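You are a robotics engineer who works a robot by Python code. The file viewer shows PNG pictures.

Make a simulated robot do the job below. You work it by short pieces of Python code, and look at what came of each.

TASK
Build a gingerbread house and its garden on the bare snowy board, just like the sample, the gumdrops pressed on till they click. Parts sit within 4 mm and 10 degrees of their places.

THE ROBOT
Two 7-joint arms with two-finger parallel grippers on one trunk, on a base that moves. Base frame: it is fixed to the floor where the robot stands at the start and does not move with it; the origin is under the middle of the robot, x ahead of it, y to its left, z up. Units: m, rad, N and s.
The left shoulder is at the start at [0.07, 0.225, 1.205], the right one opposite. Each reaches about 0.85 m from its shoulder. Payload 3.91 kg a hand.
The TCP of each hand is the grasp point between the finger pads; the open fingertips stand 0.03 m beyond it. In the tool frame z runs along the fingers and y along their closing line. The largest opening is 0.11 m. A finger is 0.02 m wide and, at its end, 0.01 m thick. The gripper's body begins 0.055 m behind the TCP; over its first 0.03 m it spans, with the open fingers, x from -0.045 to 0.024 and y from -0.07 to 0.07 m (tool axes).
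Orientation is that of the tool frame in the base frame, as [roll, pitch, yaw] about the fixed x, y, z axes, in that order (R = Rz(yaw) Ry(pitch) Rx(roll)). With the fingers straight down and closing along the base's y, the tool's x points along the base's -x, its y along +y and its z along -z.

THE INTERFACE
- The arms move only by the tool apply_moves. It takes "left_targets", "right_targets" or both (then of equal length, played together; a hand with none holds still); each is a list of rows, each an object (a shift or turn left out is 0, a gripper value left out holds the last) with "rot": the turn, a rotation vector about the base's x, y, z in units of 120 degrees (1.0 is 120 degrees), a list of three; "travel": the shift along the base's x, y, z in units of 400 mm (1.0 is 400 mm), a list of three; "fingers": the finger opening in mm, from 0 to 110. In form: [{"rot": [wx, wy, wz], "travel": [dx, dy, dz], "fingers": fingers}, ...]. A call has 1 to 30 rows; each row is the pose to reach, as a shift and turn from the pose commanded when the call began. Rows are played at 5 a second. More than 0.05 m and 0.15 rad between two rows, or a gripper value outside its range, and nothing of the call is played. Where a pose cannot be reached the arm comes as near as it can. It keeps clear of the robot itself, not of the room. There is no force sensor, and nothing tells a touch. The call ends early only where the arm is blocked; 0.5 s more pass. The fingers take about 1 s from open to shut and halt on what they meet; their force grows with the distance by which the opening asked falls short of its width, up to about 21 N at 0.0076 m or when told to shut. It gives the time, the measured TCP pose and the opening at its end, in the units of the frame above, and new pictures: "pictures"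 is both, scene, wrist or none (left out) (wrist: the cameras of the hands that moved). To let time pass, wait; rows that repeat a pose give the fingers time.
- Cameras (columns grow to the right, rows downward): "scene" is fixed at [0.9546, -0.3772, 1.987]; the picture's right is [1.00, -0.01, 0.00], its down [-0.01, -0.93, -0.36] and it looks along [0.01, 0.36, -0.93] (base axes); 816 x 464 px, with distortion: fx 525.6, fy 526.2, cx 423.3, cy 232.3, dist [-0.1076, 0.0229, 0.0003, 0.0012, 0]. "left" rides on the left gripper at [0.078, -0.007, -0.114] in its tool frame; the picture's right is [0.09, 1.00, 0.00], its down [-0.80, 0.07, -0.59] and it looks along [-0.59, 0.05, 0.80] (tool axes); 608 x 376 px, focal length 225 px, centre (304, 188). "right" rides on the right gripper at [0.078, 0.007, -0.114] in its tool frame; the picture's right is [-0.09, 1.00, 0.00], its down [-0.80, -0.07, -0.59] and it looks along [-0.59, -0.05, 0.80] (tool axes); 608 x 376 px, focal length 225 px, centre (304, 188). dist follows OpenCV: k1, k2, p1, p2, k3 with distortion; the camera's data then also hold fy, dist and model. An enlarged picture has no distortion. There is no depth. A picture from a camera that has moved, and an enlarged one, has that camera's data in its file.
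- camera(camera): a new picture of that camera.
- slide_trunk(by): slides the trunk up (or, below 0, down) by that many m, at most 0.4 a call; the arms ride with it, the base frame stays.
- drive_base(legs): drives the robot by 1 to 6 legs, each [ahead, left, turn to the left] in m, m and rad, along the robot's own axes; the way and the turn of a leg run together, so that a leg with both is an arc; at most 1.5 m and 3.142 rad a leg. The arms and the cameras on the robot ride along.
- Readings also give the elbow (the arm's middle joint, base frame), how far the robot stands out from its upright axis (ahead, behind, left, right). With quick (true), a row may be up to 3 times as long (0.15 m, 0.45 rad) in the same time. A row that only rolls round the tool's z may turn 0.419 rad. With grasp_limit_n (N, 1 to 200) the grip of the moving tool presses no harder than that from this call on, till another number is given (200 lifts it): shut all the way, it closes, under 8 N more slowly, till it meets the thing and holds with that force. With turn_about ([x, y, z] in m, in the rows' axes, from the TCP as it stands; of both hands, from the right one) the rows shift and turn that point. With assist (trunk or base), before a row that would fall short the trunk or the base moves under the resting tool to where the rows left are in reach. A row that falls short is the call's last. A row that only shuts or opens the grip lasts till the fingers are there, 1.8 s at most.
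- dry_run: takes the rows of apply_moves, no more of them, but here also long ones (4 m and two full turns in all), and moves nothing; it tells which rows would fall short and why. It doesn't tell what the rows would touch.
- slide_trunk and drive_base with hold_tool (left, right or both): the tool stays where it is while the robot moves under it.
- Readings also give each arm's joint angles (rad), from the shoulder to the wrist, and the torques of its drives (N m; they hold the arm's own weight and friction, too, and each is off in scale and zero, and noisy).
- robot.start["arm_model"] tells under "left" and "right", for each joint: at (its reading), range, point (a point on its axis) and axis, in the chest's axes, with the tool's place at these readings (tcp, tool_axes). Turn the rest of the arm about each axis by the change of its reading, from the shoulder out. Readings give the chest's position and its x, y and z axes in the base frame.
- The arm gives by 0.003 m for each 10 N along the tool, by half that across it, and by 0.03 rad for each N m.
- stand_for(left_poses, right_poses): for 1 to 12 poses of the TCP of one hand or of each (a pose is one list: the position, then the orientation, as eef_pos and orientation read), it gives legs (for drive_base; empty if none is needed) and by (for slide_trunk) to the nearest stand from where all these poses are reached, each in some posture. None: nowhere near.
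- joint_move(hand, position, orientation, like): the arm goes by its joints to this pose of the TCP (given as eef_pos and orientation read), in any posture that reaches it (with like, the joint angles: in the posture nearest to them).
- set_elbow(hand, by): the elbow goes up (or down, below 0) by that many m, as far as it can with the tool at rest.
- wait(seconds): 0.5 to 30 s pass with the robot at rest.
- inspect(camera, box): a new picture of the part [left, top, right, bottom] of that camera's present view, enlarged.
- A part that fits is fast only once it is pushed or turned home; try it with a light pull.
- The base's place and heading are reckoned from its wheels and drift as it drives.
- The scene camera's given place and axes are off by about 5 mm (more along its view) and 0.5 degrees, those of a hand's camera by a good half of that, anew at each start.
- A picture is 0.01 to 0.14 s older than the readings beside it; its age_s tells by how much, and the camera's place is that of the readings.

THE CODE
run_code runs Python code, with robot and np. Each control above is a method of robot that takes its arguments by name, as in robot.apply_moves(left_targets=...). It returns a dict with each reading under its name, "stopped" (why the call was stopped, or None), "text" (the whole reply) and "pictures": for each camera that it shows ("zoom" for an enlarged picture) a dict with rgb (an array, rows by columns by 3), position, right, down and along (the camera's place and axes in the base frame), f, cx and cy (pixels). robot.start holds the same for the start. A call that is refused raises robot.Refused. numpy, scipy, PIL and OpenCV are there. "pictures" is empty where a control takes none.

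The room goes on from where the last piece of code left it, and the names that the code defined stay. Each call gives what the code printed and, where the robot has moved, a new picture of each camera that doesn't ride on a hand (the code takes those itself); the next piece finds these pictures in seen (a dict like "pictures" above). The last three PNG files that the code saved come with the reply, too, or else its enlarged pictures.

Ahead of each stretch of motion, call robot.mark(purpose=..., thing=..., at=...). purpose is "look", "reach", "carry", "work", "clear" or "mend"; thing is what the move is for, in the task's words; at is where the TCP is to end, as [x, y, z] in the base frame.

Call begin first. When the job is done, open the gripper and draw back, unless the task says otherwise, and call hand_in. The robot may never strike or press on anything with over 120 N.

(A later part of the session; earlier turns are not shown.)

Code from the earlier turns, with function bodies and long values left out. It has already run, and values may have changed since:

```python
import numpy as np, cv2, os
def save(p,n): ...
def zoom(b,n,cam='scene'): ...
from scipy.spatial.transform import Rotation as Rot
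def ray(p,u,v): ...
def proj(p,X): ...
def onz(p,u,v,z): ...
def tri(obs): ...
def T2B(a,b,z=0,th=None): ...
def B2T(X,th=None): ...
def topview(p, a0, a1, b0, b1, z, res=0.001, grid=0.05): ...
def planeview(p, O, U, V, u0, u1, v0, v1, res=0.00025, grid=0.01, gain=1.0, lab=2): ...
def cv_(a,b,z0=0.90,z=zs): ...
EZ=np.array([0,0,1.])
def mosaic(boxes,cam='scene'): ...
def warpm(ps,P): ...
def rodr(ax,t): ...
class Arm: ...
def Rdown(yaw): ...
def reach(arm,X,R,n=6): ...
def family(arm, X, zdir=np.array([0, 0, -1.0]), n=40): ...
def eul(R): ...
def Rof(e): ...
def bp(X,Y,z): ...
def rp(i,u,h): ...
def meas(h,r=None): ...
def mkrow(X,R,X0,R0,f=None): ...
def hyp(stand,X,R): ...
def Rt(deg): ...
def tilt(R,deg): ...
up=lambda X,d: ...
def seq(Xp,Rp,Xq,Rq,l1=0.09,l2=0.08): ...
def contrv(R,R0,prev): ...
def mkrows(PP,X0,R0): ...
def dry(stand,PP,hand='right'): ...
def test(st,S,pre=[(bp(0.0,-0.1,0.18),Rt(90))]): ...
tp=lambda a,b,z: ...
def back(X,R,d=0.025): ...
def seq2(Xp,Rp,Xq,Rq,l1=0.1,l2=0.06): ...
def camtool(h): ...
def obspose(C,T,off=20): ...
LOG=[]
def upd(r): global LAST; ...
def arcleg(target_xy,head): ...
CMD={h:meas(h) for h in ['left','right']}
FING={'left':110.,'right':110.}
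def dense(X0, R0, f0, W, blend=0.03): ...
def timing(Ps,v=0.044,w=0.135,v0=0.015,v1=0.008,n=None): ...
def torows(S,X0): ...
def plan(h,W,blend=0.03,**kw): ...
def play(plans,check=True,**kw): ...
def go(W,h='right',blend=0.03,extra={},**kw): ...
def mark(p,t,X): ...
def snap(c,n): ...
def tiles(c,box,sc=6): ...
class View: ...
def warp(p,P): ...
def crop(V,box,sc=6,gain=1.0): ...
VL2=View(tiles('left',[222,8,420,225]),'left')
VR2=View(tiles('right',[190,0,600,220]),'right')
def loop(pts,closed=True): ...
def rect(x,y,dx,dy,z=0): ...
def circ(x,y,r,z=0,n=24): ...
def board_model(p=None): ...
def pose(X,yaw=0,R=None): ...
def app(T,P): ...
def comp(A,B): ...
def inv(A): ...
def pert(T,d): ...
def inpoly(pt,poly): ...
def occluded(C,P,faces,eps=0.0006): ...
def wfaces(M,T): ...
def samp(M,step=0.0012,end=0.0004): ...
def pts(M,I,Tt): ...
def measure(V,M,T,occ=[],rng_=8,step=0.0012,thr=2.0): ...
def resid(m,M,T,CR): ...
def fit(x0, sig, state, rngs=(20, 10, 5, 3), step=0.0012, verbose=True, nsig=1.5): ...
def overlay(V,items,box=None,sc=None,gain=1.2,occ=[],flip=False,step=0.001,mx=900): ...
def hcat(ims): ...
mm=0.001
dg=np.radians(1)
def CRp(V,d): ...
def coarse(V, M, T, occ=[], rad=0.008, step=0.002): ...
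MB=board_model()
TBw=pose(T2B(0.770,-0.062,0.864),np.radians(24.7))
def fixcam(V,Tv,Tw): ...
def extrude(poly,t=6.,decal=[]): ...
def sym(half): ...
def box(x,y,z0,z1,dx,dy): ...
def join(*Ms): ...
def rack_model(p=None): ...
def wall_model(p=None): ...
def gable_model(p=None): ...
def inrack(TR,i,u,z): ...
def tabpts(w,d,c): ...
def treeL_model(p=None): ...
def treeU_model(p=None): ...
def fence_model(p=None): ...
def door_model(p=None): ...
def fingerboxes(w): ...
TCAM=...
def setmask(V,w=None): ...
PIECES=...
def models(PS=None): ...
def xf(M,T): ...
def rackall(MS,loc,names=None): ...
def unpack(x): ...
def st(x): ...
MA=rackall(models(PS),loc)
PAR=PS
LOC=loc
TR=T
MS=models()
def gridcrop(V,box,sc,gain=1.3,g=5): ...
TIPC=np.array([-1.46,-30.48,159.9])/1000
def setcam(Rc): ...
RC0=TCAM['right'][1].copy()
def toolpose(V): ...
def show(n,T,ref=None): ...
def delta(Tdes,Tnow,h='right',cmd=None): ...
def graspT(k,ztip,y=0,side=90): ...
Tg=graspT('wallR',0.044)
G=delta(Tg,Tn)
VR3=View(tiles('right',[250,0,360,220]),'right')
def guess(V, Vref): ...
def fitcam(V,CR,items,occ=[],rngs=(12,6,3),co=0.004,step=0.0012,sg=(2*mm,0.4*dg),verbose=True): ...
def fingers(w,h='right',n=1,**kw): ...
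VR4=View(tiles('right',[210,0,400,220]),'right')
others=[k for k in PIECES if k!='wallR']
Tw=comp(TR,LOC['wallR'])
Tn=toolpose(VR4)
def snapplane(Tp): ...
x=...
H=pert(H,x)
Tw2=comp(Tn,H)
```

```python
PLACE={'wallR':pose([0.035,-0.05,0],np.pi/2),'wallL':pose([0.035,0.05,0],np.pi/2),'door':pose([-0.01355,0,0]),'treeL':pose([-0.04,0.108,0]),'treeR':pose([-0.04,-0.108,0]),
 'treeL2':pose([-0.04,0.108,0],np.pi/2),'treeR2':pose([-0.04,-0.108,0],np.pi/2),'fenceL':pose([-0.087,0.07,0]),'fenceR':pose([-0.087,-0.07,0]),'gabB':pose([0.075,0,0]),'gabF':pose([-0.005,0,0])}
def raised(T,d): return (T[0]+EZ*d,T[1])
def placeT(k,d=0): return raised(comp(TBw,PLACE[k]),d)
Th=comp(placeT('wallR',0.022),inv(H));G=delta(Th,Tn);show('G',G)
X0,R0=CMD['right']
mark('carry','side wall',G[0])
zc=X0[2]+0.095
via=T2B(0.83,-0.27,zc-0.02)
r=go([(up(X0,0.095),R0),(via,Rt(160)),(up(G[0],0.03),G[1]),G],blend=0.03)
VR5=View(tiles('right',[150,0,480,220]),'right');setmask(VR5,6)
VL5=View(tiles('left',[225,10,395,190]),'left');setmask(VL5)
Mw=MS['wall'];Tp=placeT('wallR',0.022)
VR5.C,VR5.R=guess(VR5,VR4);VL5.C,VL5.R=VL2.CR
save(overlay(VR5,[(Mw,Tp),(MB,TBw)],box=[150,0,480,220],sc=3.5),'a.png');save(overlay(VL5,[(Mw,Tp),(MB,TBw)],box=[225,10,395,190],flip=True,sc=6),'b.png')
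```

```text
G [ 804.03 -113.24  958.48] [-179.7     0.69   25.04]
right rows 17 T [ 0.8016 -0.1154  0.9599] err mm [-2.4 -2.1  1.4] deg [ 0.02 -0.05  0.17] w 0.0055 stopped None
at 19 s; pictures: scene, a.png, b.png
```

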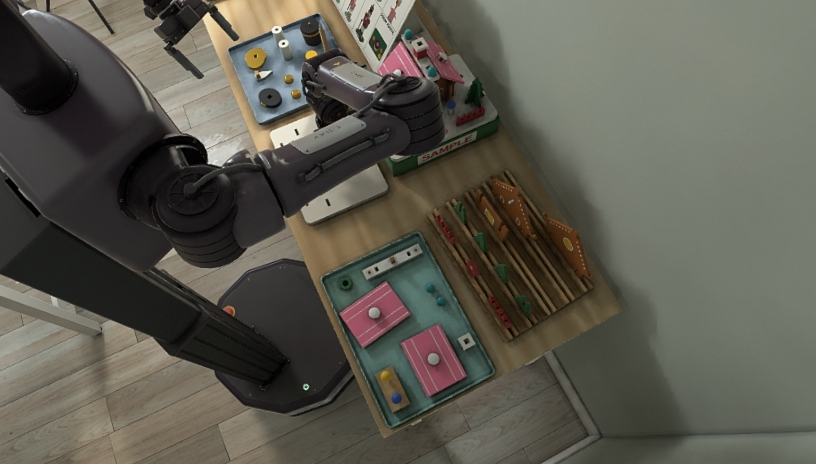

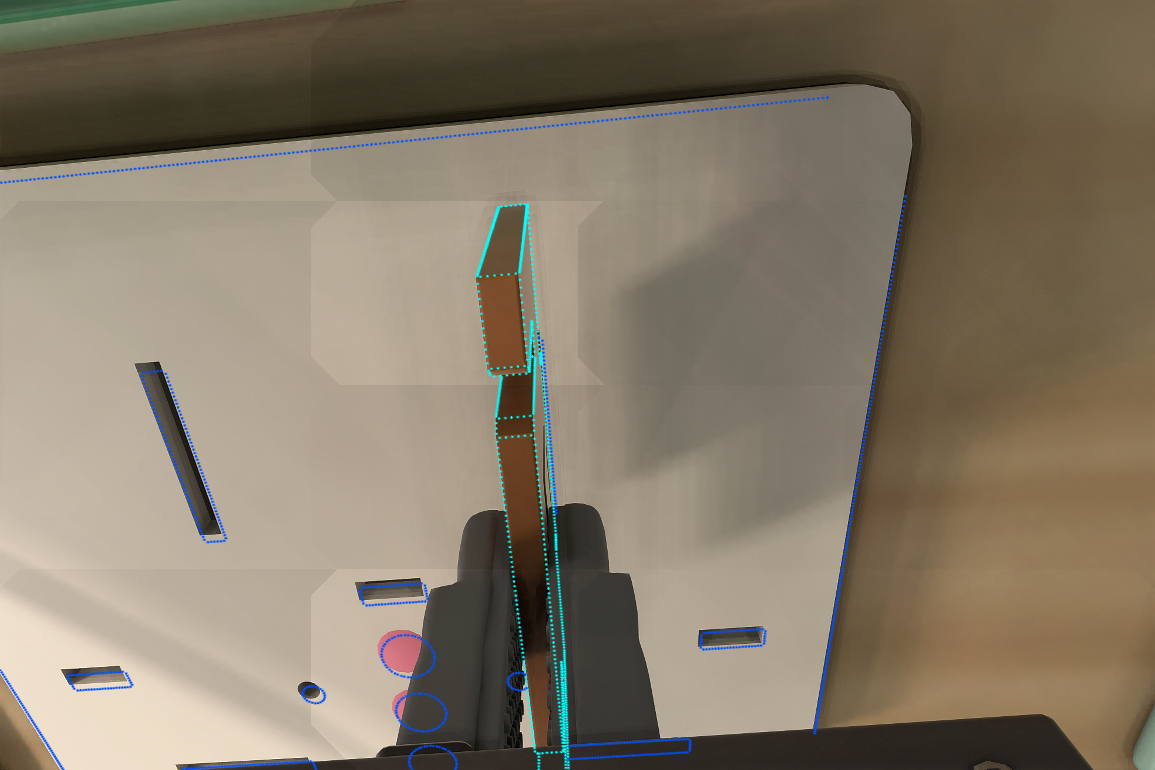

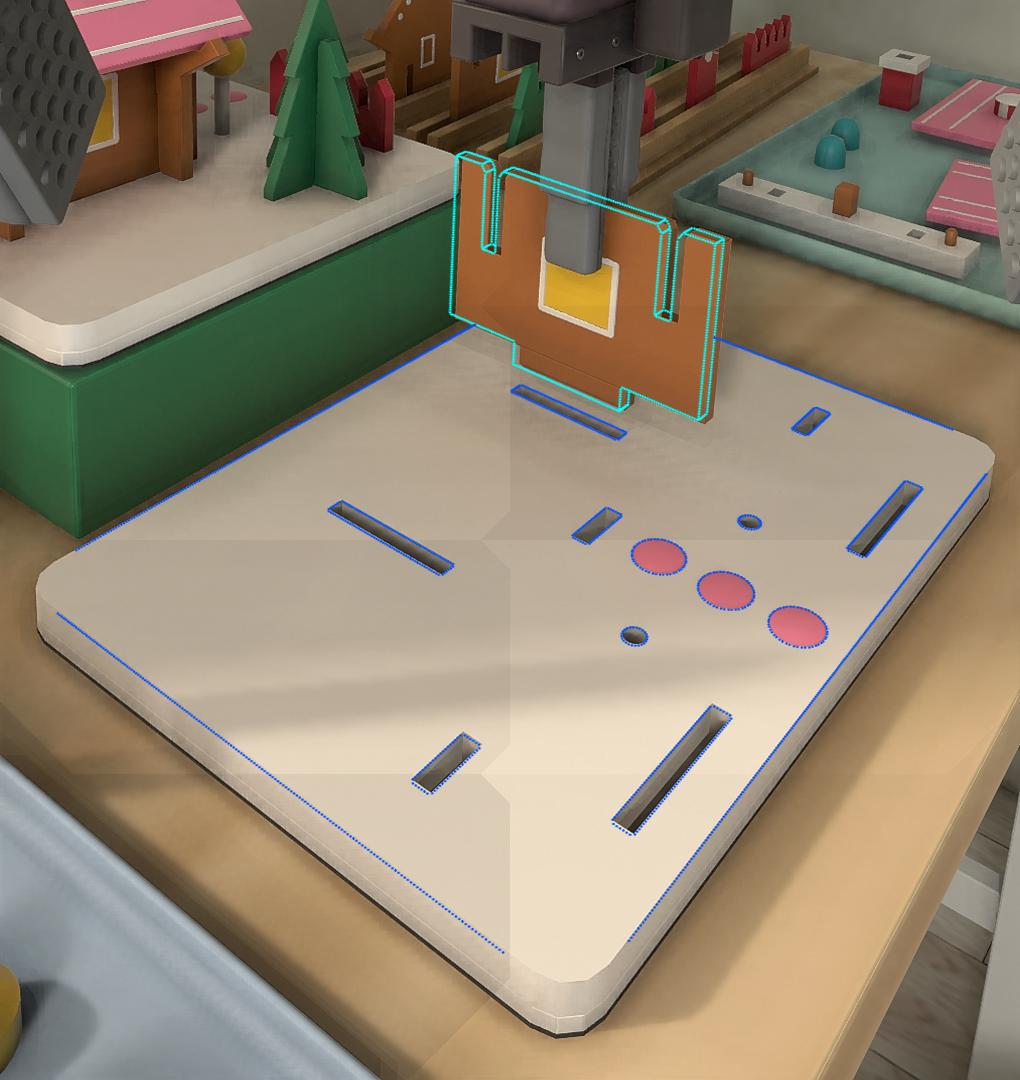

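```python
BUILT={}
def builtM(): return [(MS[PIECES[k][3]] if k in PIECES else MS[k],T) for k,T in BUILT.items()]
def builtF(): return sum([wfaces(M,T) for M,T in builtM()],[])
def toolF(Tn,w=6): return wfaces(fingerboxes(w),Tn)
fitcam(VR5,guess(VR5,VR4),[(MB,TBw)],occ=wfaces(Mw,Tp),co=0.005);Tn=toolpose(VR5);Tp=comp(Tn,H)
fitcam(VL5,VL2.CR,[(MB,TBw)],occ=wfaces(Mw,Tp),co=0,rngs=(6,3));print('left cam moved',(VL5.C-VL2.CR[0])*1000)
show('part rel place (right cam only)',Tp,placeT('wallR'))
kk=['H','hs','tab','tw','tc']
def st(x):
    M=wall_model({**PAR['W'],**{k:PAR['W'][k]+v for k,v in zip(kk,x[6:])}});T=pert(Tp,x[:6])
    return [(VR5,VR5.CR,M,T,[]),(VL5,VL5.CR,M,T,toolF(Tn))]
PAR['W']['tc']=1.0
x=fit(np.zeros(11),[1*mm,1*mm,2*mm,0.4*dg,0.4*dg,0.4*dg,2,2,1,0.5,1],st,rngs=(8,5,3),step=0.0006);print(x[6:],fit.sd[6:])
Tp2=pert(Tp,x[:6]);show('part rel place',Tp2,placeT('wallR'));show('in tool',Tp2,Tn)
M=st(x)[0][2]
save(overlay(VL5,[(M,Tp2)],flip=True,step=0.002),'a.png')
save(planeview(VL5,Tp2[0]+Tp2[1][:,0]*0.003,-Tp2[1][:,1],Tp2[1][:,2],-0.065,0.065,-0.025,0.02,0.00012,0.005),'b.png')
```

```text
right 552/553 med 0.10
left 1132/1168 med 0.06
left cam moved [-0.8135  0.8634 -0.2267]
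part rel place (right cam only) [-0.76  1.93 21.78] [-0.12 -0.16  0.24]
right 612/648 med 0.22 | left 1165/1194 med 0.19
[ 1.6617  1.137  -1.7922 -0.2122 -0.5896] [0.0781 0.1452 0.1    0.2362 0.2927]
part rel place [-0.65  2.06 20.48] [ 0.02 -0.3   0.43]
in tool [ 0.49  0.11 74.12] [179.61  -0.18 -90.06]
at 19 s; pictures: a.png, b.png
```

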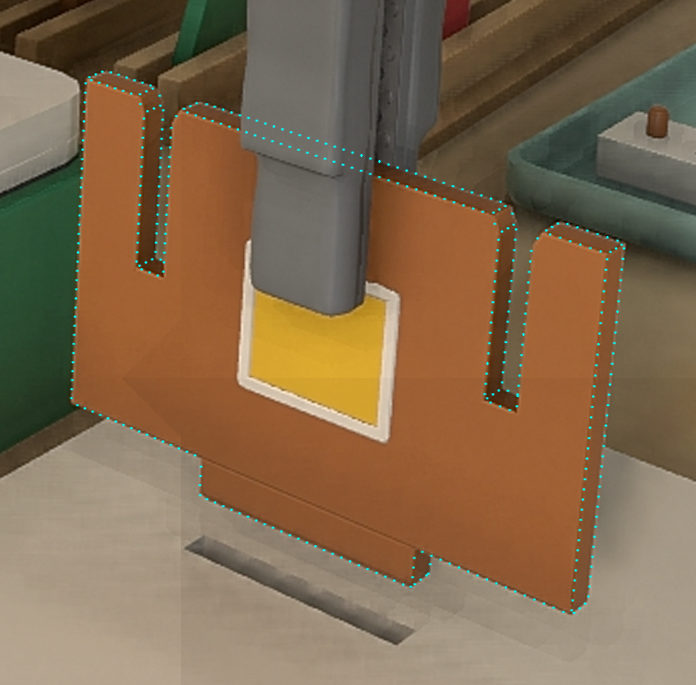

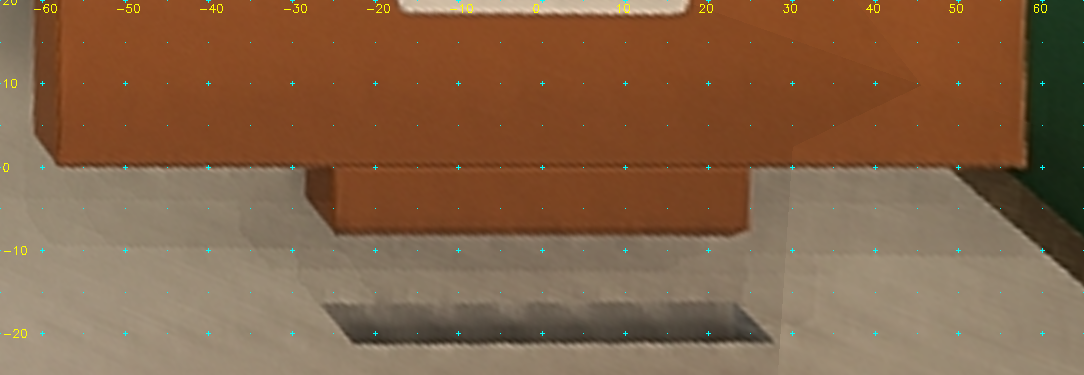

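```python
for k,v in zip(kk,x[6:]): PAR['W'][k]+=v
MS=models();Mw=MS['wall']
LOC['wallL']=pose(LOC['wallL'][0]+[0,0,-0.00166])
def pdelta(Tdes,Tnow,Tn):
    # command that takes the held part from Tnow to Tdes
    return delta(comp(Tdes,comp(inv(Tnow),Tn)),Tn)
def look(M,H,Vprev,prior=(0.4*mm,0.6*mm,0.6*mm,0.4*dg,0.25*dg,0.25*dg),lbox=None,ref=None,w=6,pic=True,rbox=[130,0,490,220],co=0.003,useL=True):
    global VLc
    VR=View(tiles('right',rbox),'right');setmask(VR,w)
    CR=guess(VR,Vprev);Tn=comp(CR,inv(TCAM['right']));Tp=comp(Tn,H)
    fitcam(VR,CR,[(MB,TBw)]+builtM(),occ=wfaces(M,Tp),co=co);Tn=toolpose(VR);Tp=comp(Tn,H)
    sts=[(VR,builtF())]
    if useL:
        VL=View(tiles('left',lbox or LBOX),'left');setmask(VL)
        fitcam(VL,VLc.CR,[(MB,TBw)]+builtM(),occ=wfaces(M,Tp)+toolF(Tn,w),co=0.002,rngs=(6,3));VLc=VL
        sts.append((VL,builtF()+toolF(Tn,w)))
    bo=wfaces(box(0,0,-15,-0.2,210,280),TBw)
    x=fit(np.zeros(6),prior,lambda x:[(V,V.CR,M,pert(Tp,x),o+bo) for V,o in sts],rngs=(10,5,3),step=0.0006)
    Tp2=pert(Tp,x);print('slip in hand',np.round(x[:3]*1000,2),np.round(np.degrees(x[3:]),2),'sd',np.round(fit.sd[:3]*1000,2))
    if ref is not None: show('part rel place',Tp2,ref)
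    show('in tool',Tp2,Tn)
    if pic:
        ims=[overlay(VR,[(M,Tp2),(MB,TBw)]+builtM(),box=[230,0,380,220],sc=3.2,step=0.002)]
        if useL: ims.append(overlay(VL,[(M,Tp2),(MB,TBw)]+builtM(),flip=True,step=0.002,mx=700,occ=bo))
        save(hcat(ims),'a.png')
    return VR,Tn,Tp2,comp(inv(Tn),Tp2)
LBOX=[225,10,395,190];VLc=VL5
H=comp(inv(Tn),Tp2)
G=pdelta(placeT('wallR',0.0125),Tp2,Tn)
r=go([G],v=0.005)
V,Tn,Tp,H=look(Mw,H,VR5,ref=placeT('wallR'))
```

```text
right rows 2 T [ 0.8045 -0.1142  0.9527] err mm [-1.6 -2.   2.2] deg [-0.15  0.08  0.15] w 0.0055 stopped None
right 479/572 med 0.13
left 1126/1162 med 0.06
right 409/652 med 0.47 | left 1159/1194 med 0.39
slip in hand [ 0.28 -0.69 -0.08] [ 0.24 -0.1  -0.37] sd [0.03 0.05 0.04]
part rel place [-0.57 -0.35 12.72] [ 0.36  0.02 -0.45]
in tool [ 1.18 -0.18 74.2 ] [179.85  -0.08 -89.69]
at 20 s; pictures: scene, a.png
```

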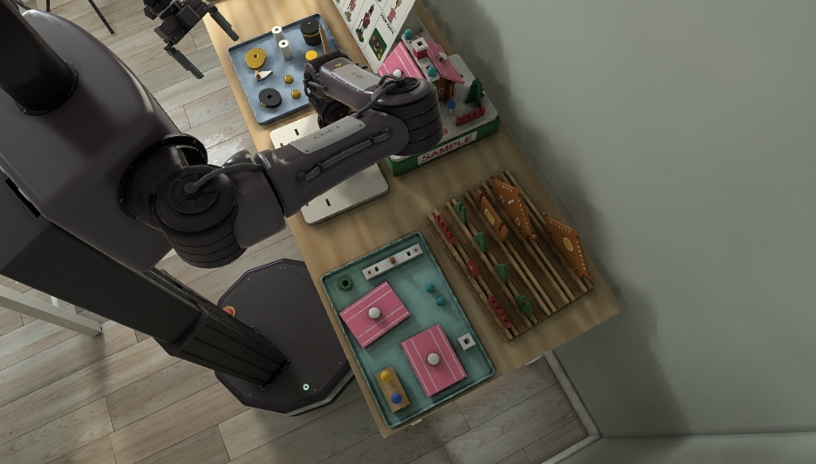

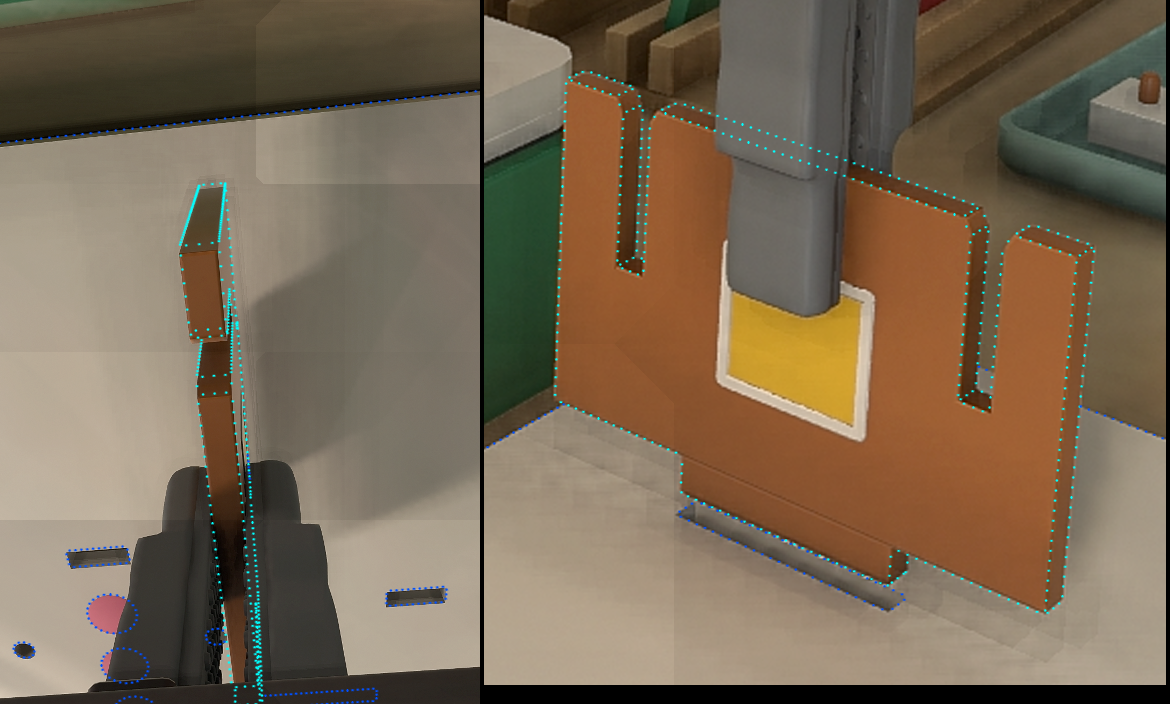

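```python
def score(V,M,T,occ=[],step=0.0012):
    m=measure(V,M,T,occ,3,step)
    if m is None: return 0,0
    r=resid(m,M,T,(V.C,V.R));return float(np.sum(m['w']*np.exp(-0.5*(r/0.6)**2))),m['N']
def inner(M):
    L=np.linalg.norm(M['E'][:,1]-M['E'][:,0],axis=1);return dict(E=M['E'][L<0.15],F=M['F'])
def fitcam(V,CR,items,occ=[],rngs=(10,5,3),co=0.004,step=0.0012,sg=(2*mm,0.4*dg),verbose=True):
    M=join(*[xf(M,T) for M,T in items]);I0=pose([0,0,0]);V.C,V.R=CR;starts=[CR];Mi=inner(M)
    if co: starts.append((CR[0]-coarse(V,Mi,I0,occ,rad=co),CR[1]))
    res=[];sig=[sg[0]]*3+[sg[1]]*3
    for S in starts:
        for Ms in ([M],[Mi,M]):
            x=np.zeros(6);S2=S
            for j,Mx in enumerate(Ms):
                x=fit(np.zeros(6),sig,lambda x:[(V,pert(S2,x),Mx,I0,occ)],rngs=rngs if j==0 else (4,3),step=step,verbose=False);S2=pert(S2,x)
            res.append((score(V,M,I0,occ,step),S2))
    res.sort(key=lambda r:-r[0][0]);V.CR=res[0][1];V.C,V.R=V.CR
    if verbose: print(V.cam,'cam fit',[int(r[0][0]) for r in res],'of',res[0][0][1],'off guess',np.round(B2T(V.C-CR[0])*1000,2),np.round(np.degrees(B2T(Rot.from_matrix(V.R@CR[1].T).as_rotvec())),2))
H=comp(inv(toolpose(VR5)),Tp2)
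V,Tn,Tp,H=look(Mw,H,VR5,ref=placeT('wallR'))
```

```text
right cam fit [547, 547, 547, 448] of 569 off guess [ 1.31 -0.27  0.02] [-0.18  0.25 -0.07]
left cam fit [1053, 1053, 1053, 1053] of 1163 off guess [ 0.    0.   -0.01] [-0. -0. -0.]
right 609/646 med 0.26 | left 1161/1190 med 0.26
slip in hand [ 0.12  0.01 -0.16] [ 0.03 -0.04 -0.08] sd [0.03 0.04 0.04]
part rel place [-0.67 -0.48 12.69] [ 0.27  0.15 -0.15]
in tool [ 0.48 -0.01 74.28] [179.63  -0.15 -89.98]
at 20 s; pictures: a.png
```

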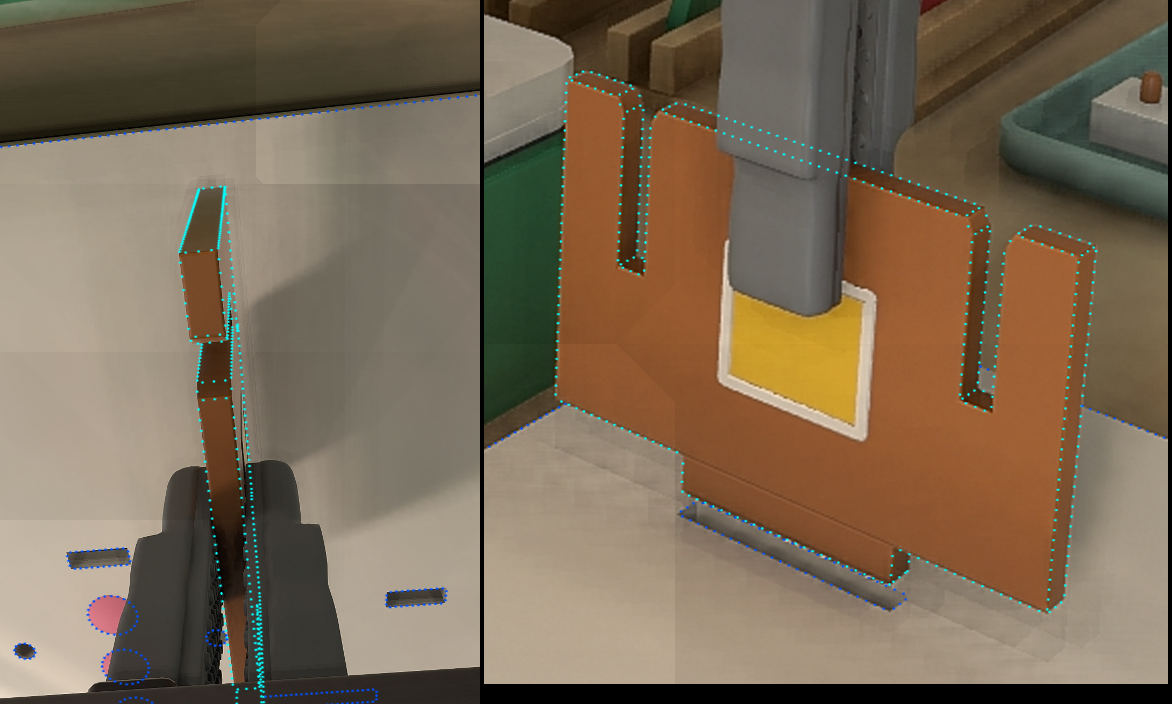

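```python
def insert(k,Tp,Tn,z0=0.0115,z1=-0.0005,v=0.003,T=None):
    T=T or placeT(k)
    A=pdelta(raised(T,z0),Tp,Tn);B=pdelta(raised(T,z1),Tp,Tn)
    X0,R0=CMD['right'];rv=Rot.from_matrix(A[1]@R0.T).as_rotvec();n=int(np.ceil((z0-z1)/v))
    S=np.array([np.r_[A[0]+(B[0]-A[0])*t,rv,FING['right']] for t in np.arange(n+1)/n])
    return play({'right':S})
r=insert('wallR',Tp,Tn)
V,Tn,Tp,H=look(Mw,H,V,ref=placeT('wallR'))
print(r['right_joint torques'],LOG[-2]['right_joint torques'])
```

```text
right rows 5 T [ 0.8046 -0.1131  0.9408] err mm [-0.6 -1.4  3.5] deg [-0.18  0.3  -0.12] w 0.0055 stopped None
right cam fit [498, 498, 498, 498] of 510 off guess [0.67 0.56 0.48] [-0.01  0.09 -0.17]
left cam fit [996, 996, 996, 996] of 1088 off guess [-0.14  0.17 -0.21] [-0.03 -0.03 -0.  ]
right 544/575 med 0.26 | left 1049/1072 med 0.28
slip in hand [-0.17  0.03  0.  ] [ 0.    0.14 -0.  ] sd [0.03 0.04 0.04]
part rel place [ 0.59 -0.35  0.11] [ 0.09  0.16 -0.17]
in tool [ 0.45  0.16 74.28] [179.63  -0.29 -89.97]
[14.58, -0.18, 6.91, 1.66, 0.34, -0.34, 0.05] [14.72, -0.13, 7.34, 1.4, -0.16, -0.16, 0.1]
at 21 s; pictures: scene, a.png
```

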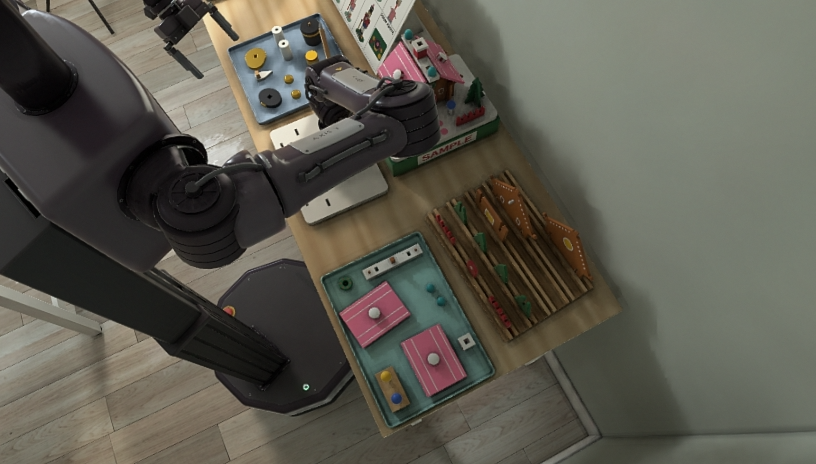

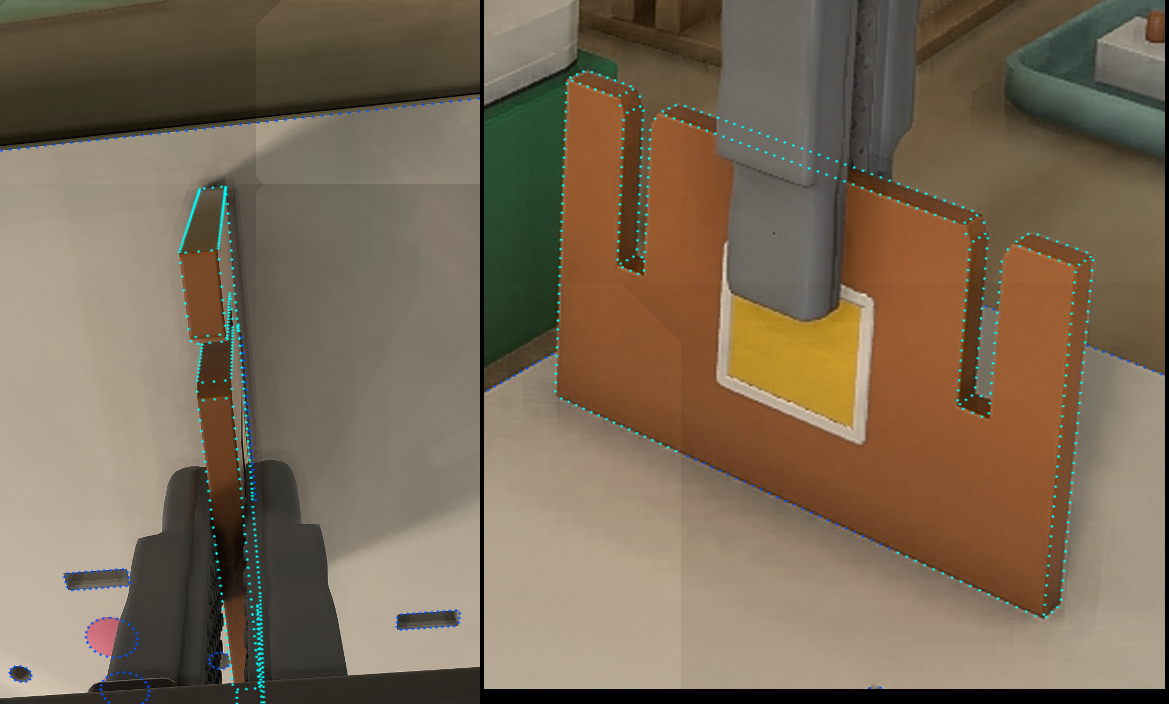

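```python
Vx=View(tiles('left',[240,90,380,225]),'left');Vx.C,Vx.R=VLc.CR
save(overlay(Vx,[(fingerboxes(6),Tn)],box=[240,90,380,225],flip=True,step=0.002,sc=6),'a.png')
r=robot.inspect(camera='scene',box=[280,30,460,170]);save(r['pictures']['zoom'],'b.png')
```

```text
at 21 s; pictures: a.png, b.png
```

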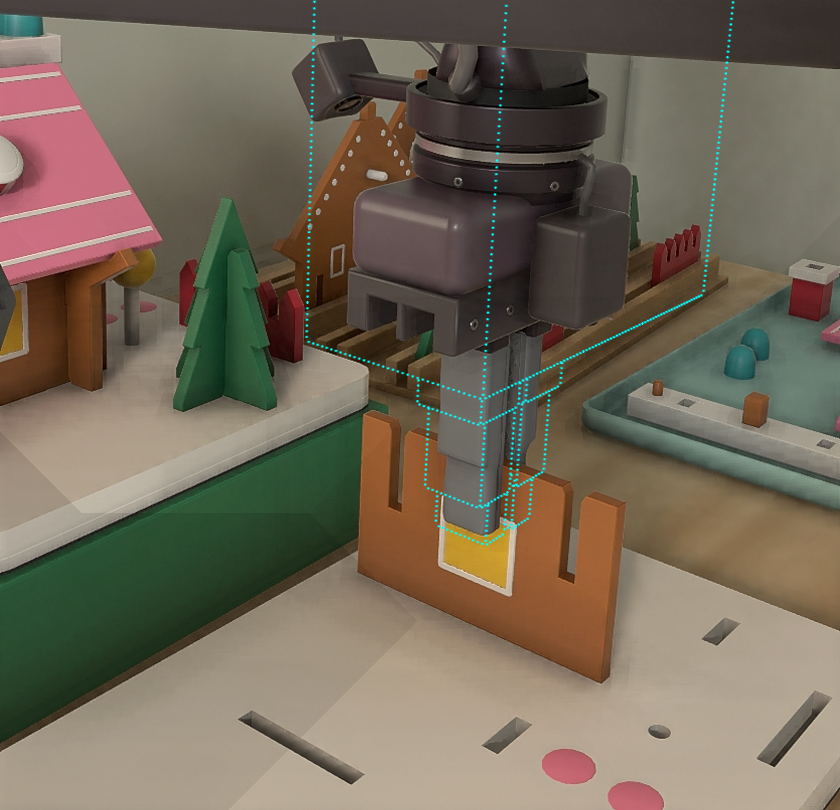

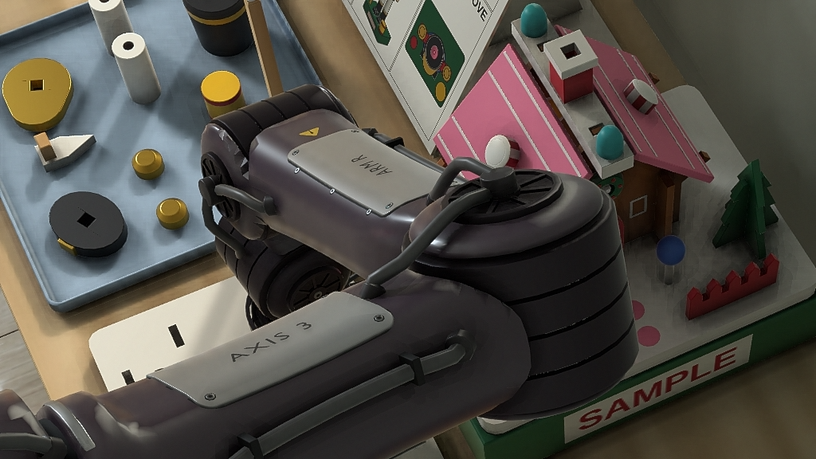

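```python
REFS=[VR4,VR5,V]
def nearest(T):
    def dist(V): t=toolpose(V);return np.linalg.norm(t[0]-T[0])+0.15*np.linalg.norm(Rot.from_matrix(t[1]@T[1].T).as_rotvec())
    return min(REFS,key=dist)
def cmdfor(T):
    V=nearest(T);return delta(T,toolpose(V),cmd=V.cmd)
def guessN(V): return guess(V,nearest(V.cmd))
INRACK=[k for k in PIECES if k!='wallR']
def release_and(W,w=22,lift=0.05,thing='',nxt='',**kw):
    X0,R0=CMD['right'];L=X0-R0[:,2]*lift
    mark('clear',thing,L);fingers(w)
    mark('reach',nxt,W[-1][0]);return go([(L,R0)]+W,**kw)
def look_rack(k,Tg,pic=True):
    V=View(tiles('right',[190,0,420,220]),'right');setmask(V)
    M=rackall(MS,LOC,INRACK);fitcam(V,guessN(V),[(M,TR)],co=0.003);Tn=toolpose(V);show('tool rel grasp',Tn,Tg);REFS.append(V)
    if pic: save(overlay(V,[(M,TR)],box=[190,0,420,220],sc=3.6,step=0.002),'a.png')
    return V,Tn
BUILT['wallR']=Tp
Tg=graspT('wallL',0.052,y=0.018);G=cmdfor(Tg)
r=release_and([(T2B(0.83,-0.25,1.03),Rt(150)),(up(G[0],0.085),G[1]),(G[0],G[1],20)],w=20,lift=0.06,thing='side wall',nxt='second side wall')
V,Tn=look_rack('wallL',Tg)
```

```text
right rows 1 T [ 0.8042 -0.1134  0.9384] err mm [-1.  -1.6  1.1] deg [-0.18  0.41 -0.01] w 0.0202 stopped None
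right rows 17 T [ 1.0445 -0.3633  0.9469] err mm [-0.7 -2.   2.2] deg [-0.1   0.06  0.04] w 0.0202 stopped None
right cam fit [1557, 1557, 1552, 1520] of 2487 off guess [ 0.22 -0.22  0.54] [-0.19 -0.05  0.15]
tool rel grasp [ 0.62 -0.06 -0.27] [ 0.03  0.19 -0.15]
at 26 s; pictures: scene, a.png
```

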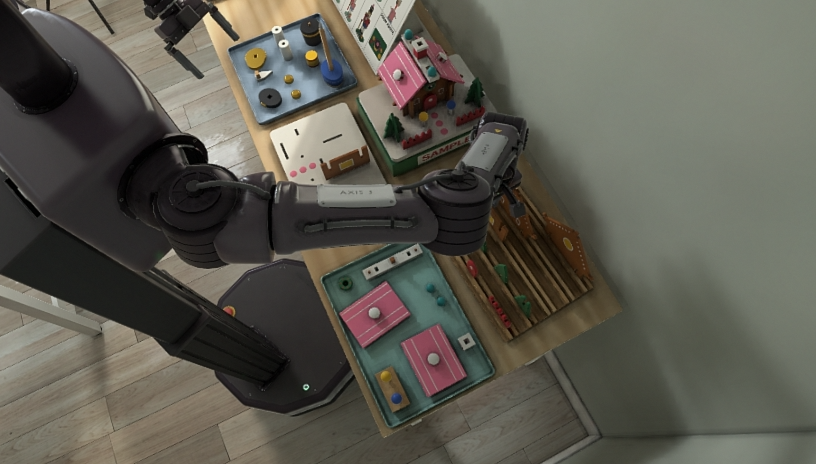

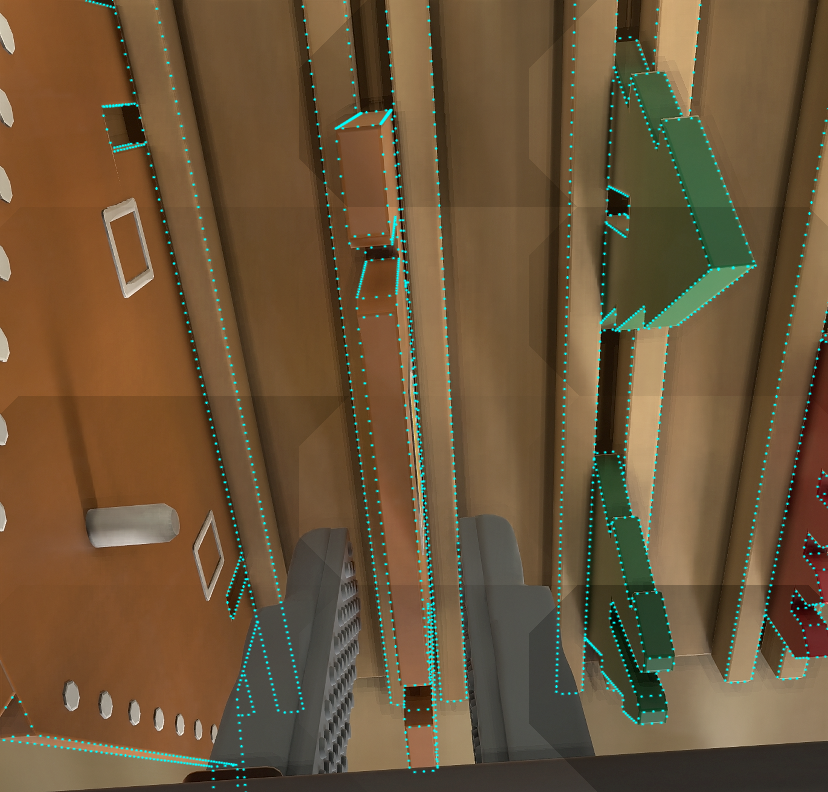

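```python
def grab(k,V,Tn):
    fingers(0)
    H=snapplane(comp(inv(Tn),comp(TR,LOC[k])));INRACK.remove(k);return H
def hoverG(k,H,d): return cmdfor(comp(placeT(k,d),inv(H)))
H=grab('wallL',V,Tn);show('H',H,pose([0,0,0]))
G=hoverG('wallL',H,0.016);X0,R0=CMD['right'];zc=X0[2]+0.108
mark('carry','second side wall',G[0])
r=go([(up(X0,0.108),R0),(T2B(0.85,-0.27,zc),Rt(140)),(np.r_[G[0][:2],zc],G[1]),G],blend=0.025)
V,Tn,Tp,H=look(Mw,H,nearest(CMD['right']),ref=placeT('wallL'));REFS.append(V)
```

```text
right rows 1 T [ 1.0442 -0.3631  0.9472] err mm [-0.9 -1.8  2.5] deg [-0.1   0.06  0.04] w 0.0048 stopped None
H [17.1   0.   82.33] [-179.81   -0.    -90.  ]
right rows 19 T [ 0.7874 -0.0129  0.9626] err mm [-1.1 -0.8  0.5] deg [-0.03  0.15 -0.43] w 0.0048 stopped None
right cam fit [688, 688, 686, 679] of 1206 off guess [ 1.78  0.56 -1.6 ] [-0.15  0.27 -0.46]
left cam fit [1115, 1115, 1115, 1115] of 1401 off guess [0.06 0.2  0.14] [0.   0.04 0.04]
right 755/799 med 0.19 | left 1128/1167 med 0.34
slip in hand [-0.09 -0.07  0.18] [0.01 0.13 0.19] sd [0.02 0.02 0.03]
part rel place [ 0.46 -0.97 14.85] [ 0.28  0.28 -0.27]
in tool [17.17  0.09 82.15] [-179.8    -0.13  -90.19]
at 31 s; pictures: scene, a.png
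```

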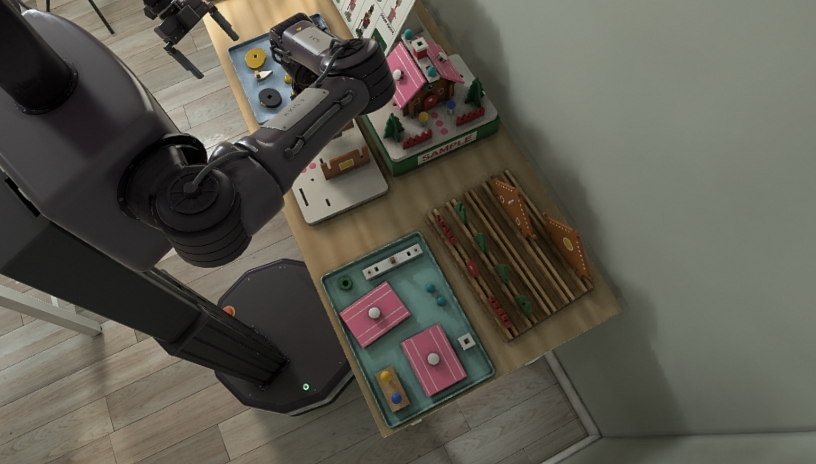

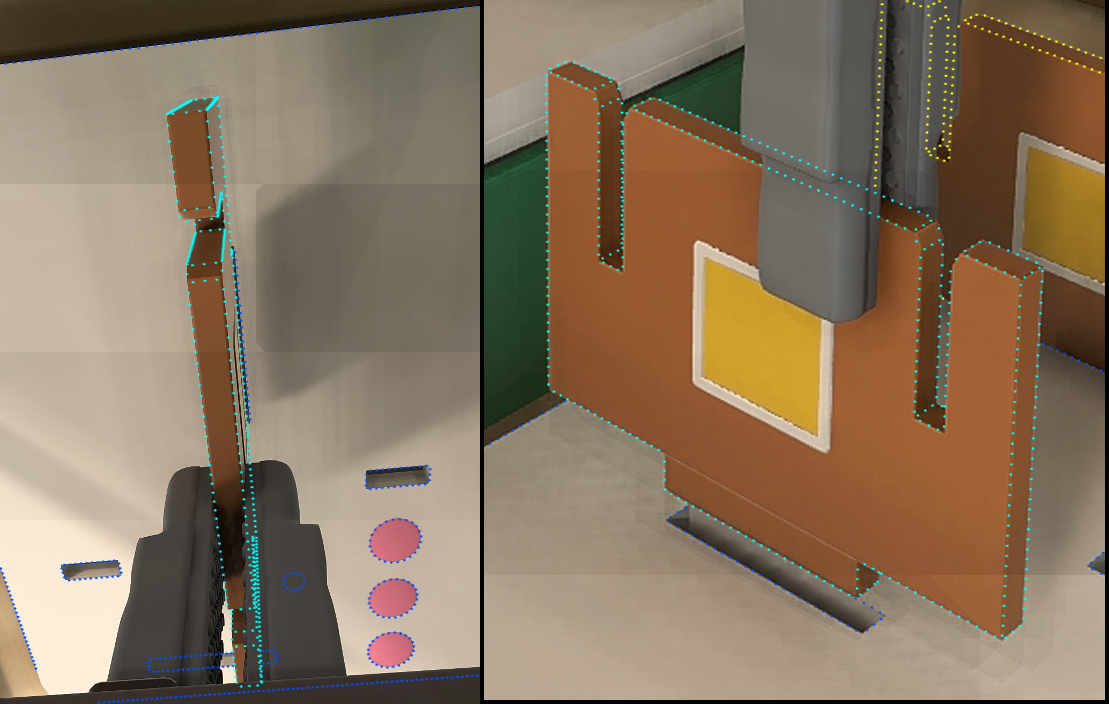

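```python
def Mof(k): return MS[PIECES[k][3]] if k in PIECES else MS[k]
def refit(k,Vs,occ=[],sg=(0.5*mm,0.5*mm,0.3*mm,0.3*dg,1.5*dg,0.7*dg),rngs=(14,8,4,3)):
    T=BUILT[k];M=Mof(k);o=sum([wfaces(Mof(j),BUILT[j]) for j in BUILT if j!=k],[])+list(occ)+wfaces(box(0,0,-15,-0.2,210,280),TBw)
    x=fit(np.zeros(6),sg,lambda x:[(V,V.CR,M,pert(T,x),o) for V in Vs],rngs=rngs,step=0.0008);BUILT[k]=pert(T,x);show(k+' rel place',BUILT[k],placeT(k))
refit('wallR',[V,VLc],wfaces(Mw,Tp)+toolF(Tn))
r=insert('wallL',Tp,Tn,z0=0.012)
V,Tn,Tp,H=look(Mw,H,V,ref=placeT('wallL'))
```

```text
right 790/890 med 0.41 | left 540/578 med 0.51
wallR rel place [ 0.33 -0.36 -0.13] [0.06 0.24 0.04]
right rows 6 T [ 0.7868 -0.0133  0.9488] err mm [-0.4 -0.3  2.1] deg [ 0.21  0.38 -0.19] w 0.0048 stopped None
right cam fit [705, 705, 705, 705] of 1039 off guess [0.18 0.01 1.58] [0.11 0.12 0.2 ]
left cam fit [1085, 1085, 1085, 1084] of 1368 off guess [ 0.16 -0.12 -0.36] [-0.02 -0.03 -0.05]
right 645/699 med 0.21 | left 1001/1059 med 0.49
slip in hand [ 0.11  0.   -0.02] [-0.01 -0.09 -0.01] sd [0.02 0.02 0.03]
part rel place [0.28 0.29 1.21] [ 0.11 -0.2   0.19]
in tool [17.16 -0.03 82.17] [-179.81   -0.04  -90.18]
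at 33 s; pictures: scene, a.png
```

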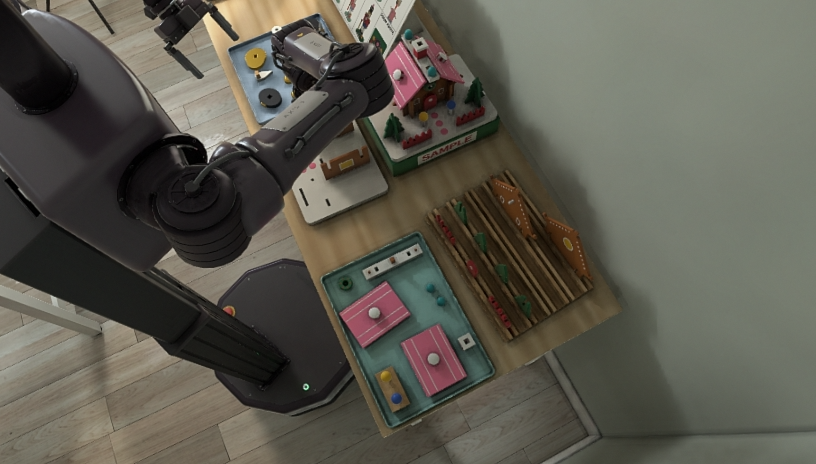

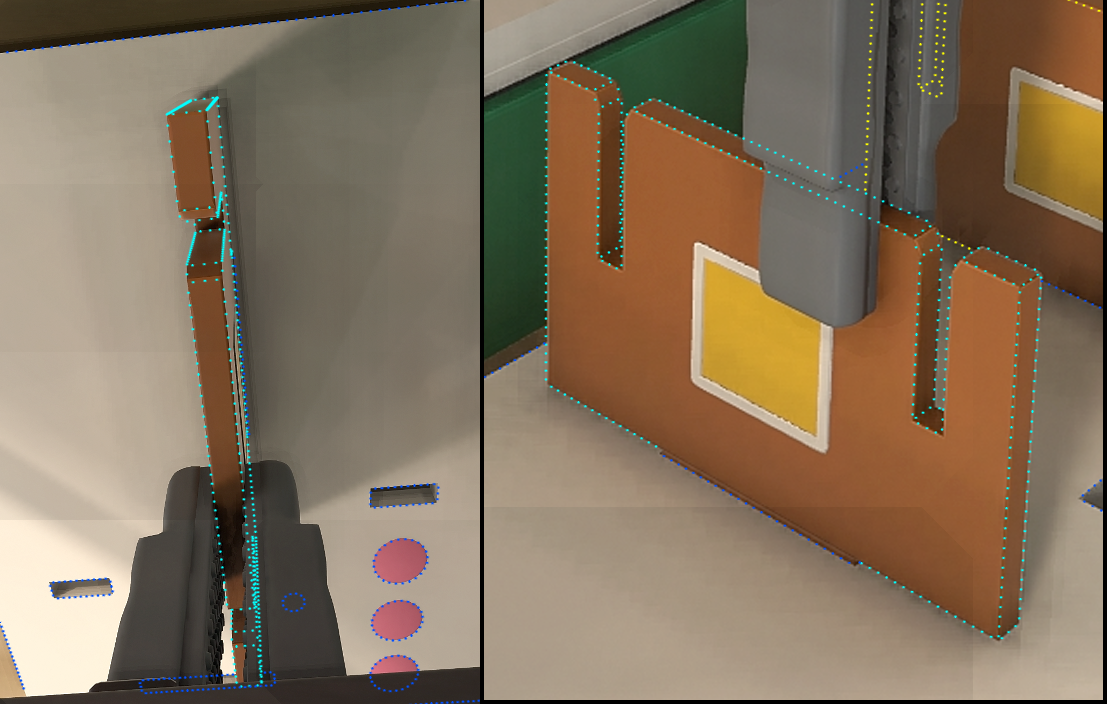

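```python
for k in ['zn','zs','zt']: PAR['F'][k]+=1.66
PAR['D']['zc']+=1.66
for k in ['z1','z2','zt','zl','hs','hu']: PAR['T'][k]+=0.73
for k in ['zn','ez','sz','nz','pz','tz','hs']: PAR['G'][k]+=0.73
for a in 'FDT': PAR[a]['tab']=8.2;PAR[a]['tc']=0.3
for k in PIECES:
    LOC[k]=pose(np.r_[LOC[k][0][:2],-0.01473 if PIECES[k][3] in('gable','treeU') else -0.00566])
MS=models()
def settle(k,Tp,extra=0.0005):
    dz=comp(inv(placeT(k)),Tp)[0][2]
    if dz>0.0004:
        X0,R0=CMD['right'];play({'right':np.array([np.r_[X0-EZ*(dz+extra),0,0,0,FING['right']]])},check=False)
    BUILT[k]=(np.r_[Tp[0][:2],placeT(k)[0][2]],Tp[1])
settle('wallL',Tp)
Tg=graspT('door',0.028);G=cmdfor(Tg)
r=release_and([(T2B(0.82,-0.2,1.015),Rt(140)),(up(G[0],0.07),G[1]),(G[0],G[1],20)],w=20,lift=0.065,thing='second side wall',nxt='door')
V,Tn=look_rack('door',Tg)
```

```text
right rows 1 T [ 0.7858 -0.0138  0.9482] err mm [-1.3 -0.7  3.2] deg [ 0.21  0.26 -0.19] w 0.0048 stopped None
right rows 1 T [ 0.7865 -0.0137  0.9469] err mm [-0.7 -0.7  1.9] deg [ 0.1   0.38 -0.19] w 0.02 stopped None
right rows 18 T [ 0.9523 -0.4689  0.9228] err mm [-2.2 -0.9  2.1] deg [0.17 0.26 0.16] w 0.02 stopped None
right cam fit [750, 750, 749, 746] of 1475 off guess [0.02 0.21 0.31] [0.17 0.17 0.27]
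tool rel grasp [-0.62  0.65 -0.56] [-0.15 -0.19 -0.27]
at 39 s; pictures: scene, a.png
```

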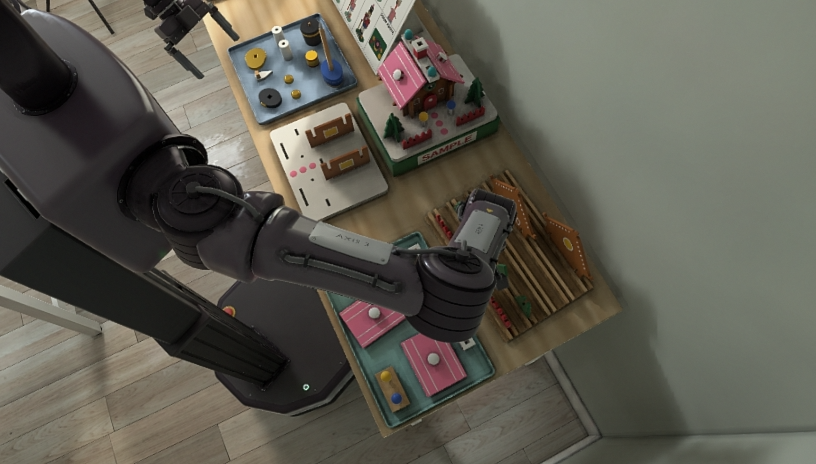

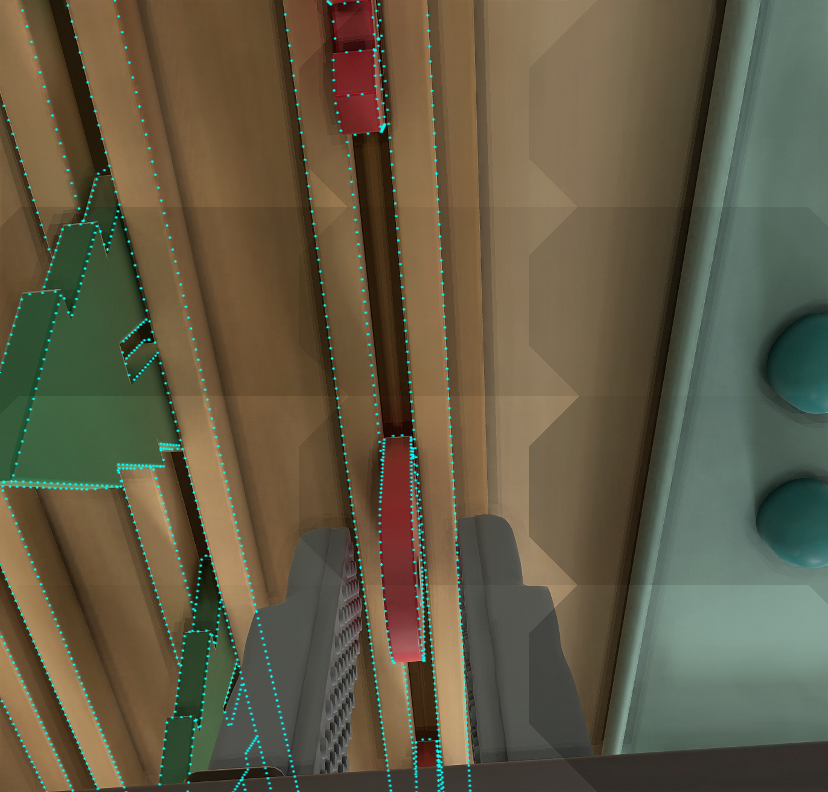

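```python
H=grab('door',V,Tn);Md=MS['door']
G=hoverG('door',H,0.014);X0,R0=CMD['right'];zc=X0[2]+0.098
mark('carry','door',G[0])
r=go([(up(X0,0.075),R0),(T2B(0.82,-0.22,zc),G[1]),(np.r_[G[0][:2],zc],G[1]),G],blend=0.022)
V,Tn,Tp,H=look(Md,H,nearest(CMD['right']),ref=placeT('door'),co=0.005);REFS.append(V)
refit('wallL',[V,VLc],wfaces(Md,Tp)+toolF(Tn));refit('wallR',[V,VLc],wfaces(Md,Tp)+toolF(Tn))
```

```text
right rows 1 T [ 0.9522 -0.4686  0.922 ] err mm [-2.3 -0.7  1.3] deg [0.17 0.26 0.16] w 0.0051 stopped None
right rows 17 T [ 0.7551 -0.0623  0.9403] err mm [-1.   0.1  2.6] deg [0.04 0.18 0.02] w 0.0051 stopped None
right cam fit [749, 749, 749, 748] of 1176 off guess [0.07 0.68 2.39] [-0.31 -0.11  0.36]
left cam fit [1348, 1348, 1348, 1348] of 1961 off guess [0.24 0.94 0.38] [-0.04  0.11  0.03]
right 162/170 med 0.39 | left 256/257 med 0.48
slip in hand [-0.09 -0.26  1.23] [-0.2   0.26  0.43] sd [0.03 0.07 0.1 ]
part rel place [-0.18 -0.47 17.21] [-0.51  0.16  0.78]
in tool [ 1.07  0.09 57.32] [179.61  -0.27 -90.43]
right 128/138 med 0.37 | left 874/898 med 0.25
wallL rel place [0.21 0.47 0.21] [ 0.23 -0.08 -0.01]
right 649/688 med 0.31 | left 526/546 med 0.28
wallR rel place [ 0.47 -0.52 -0.11] [-0.06  0.11  0.01]
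at 43 s; pictures: scene, a.png
```

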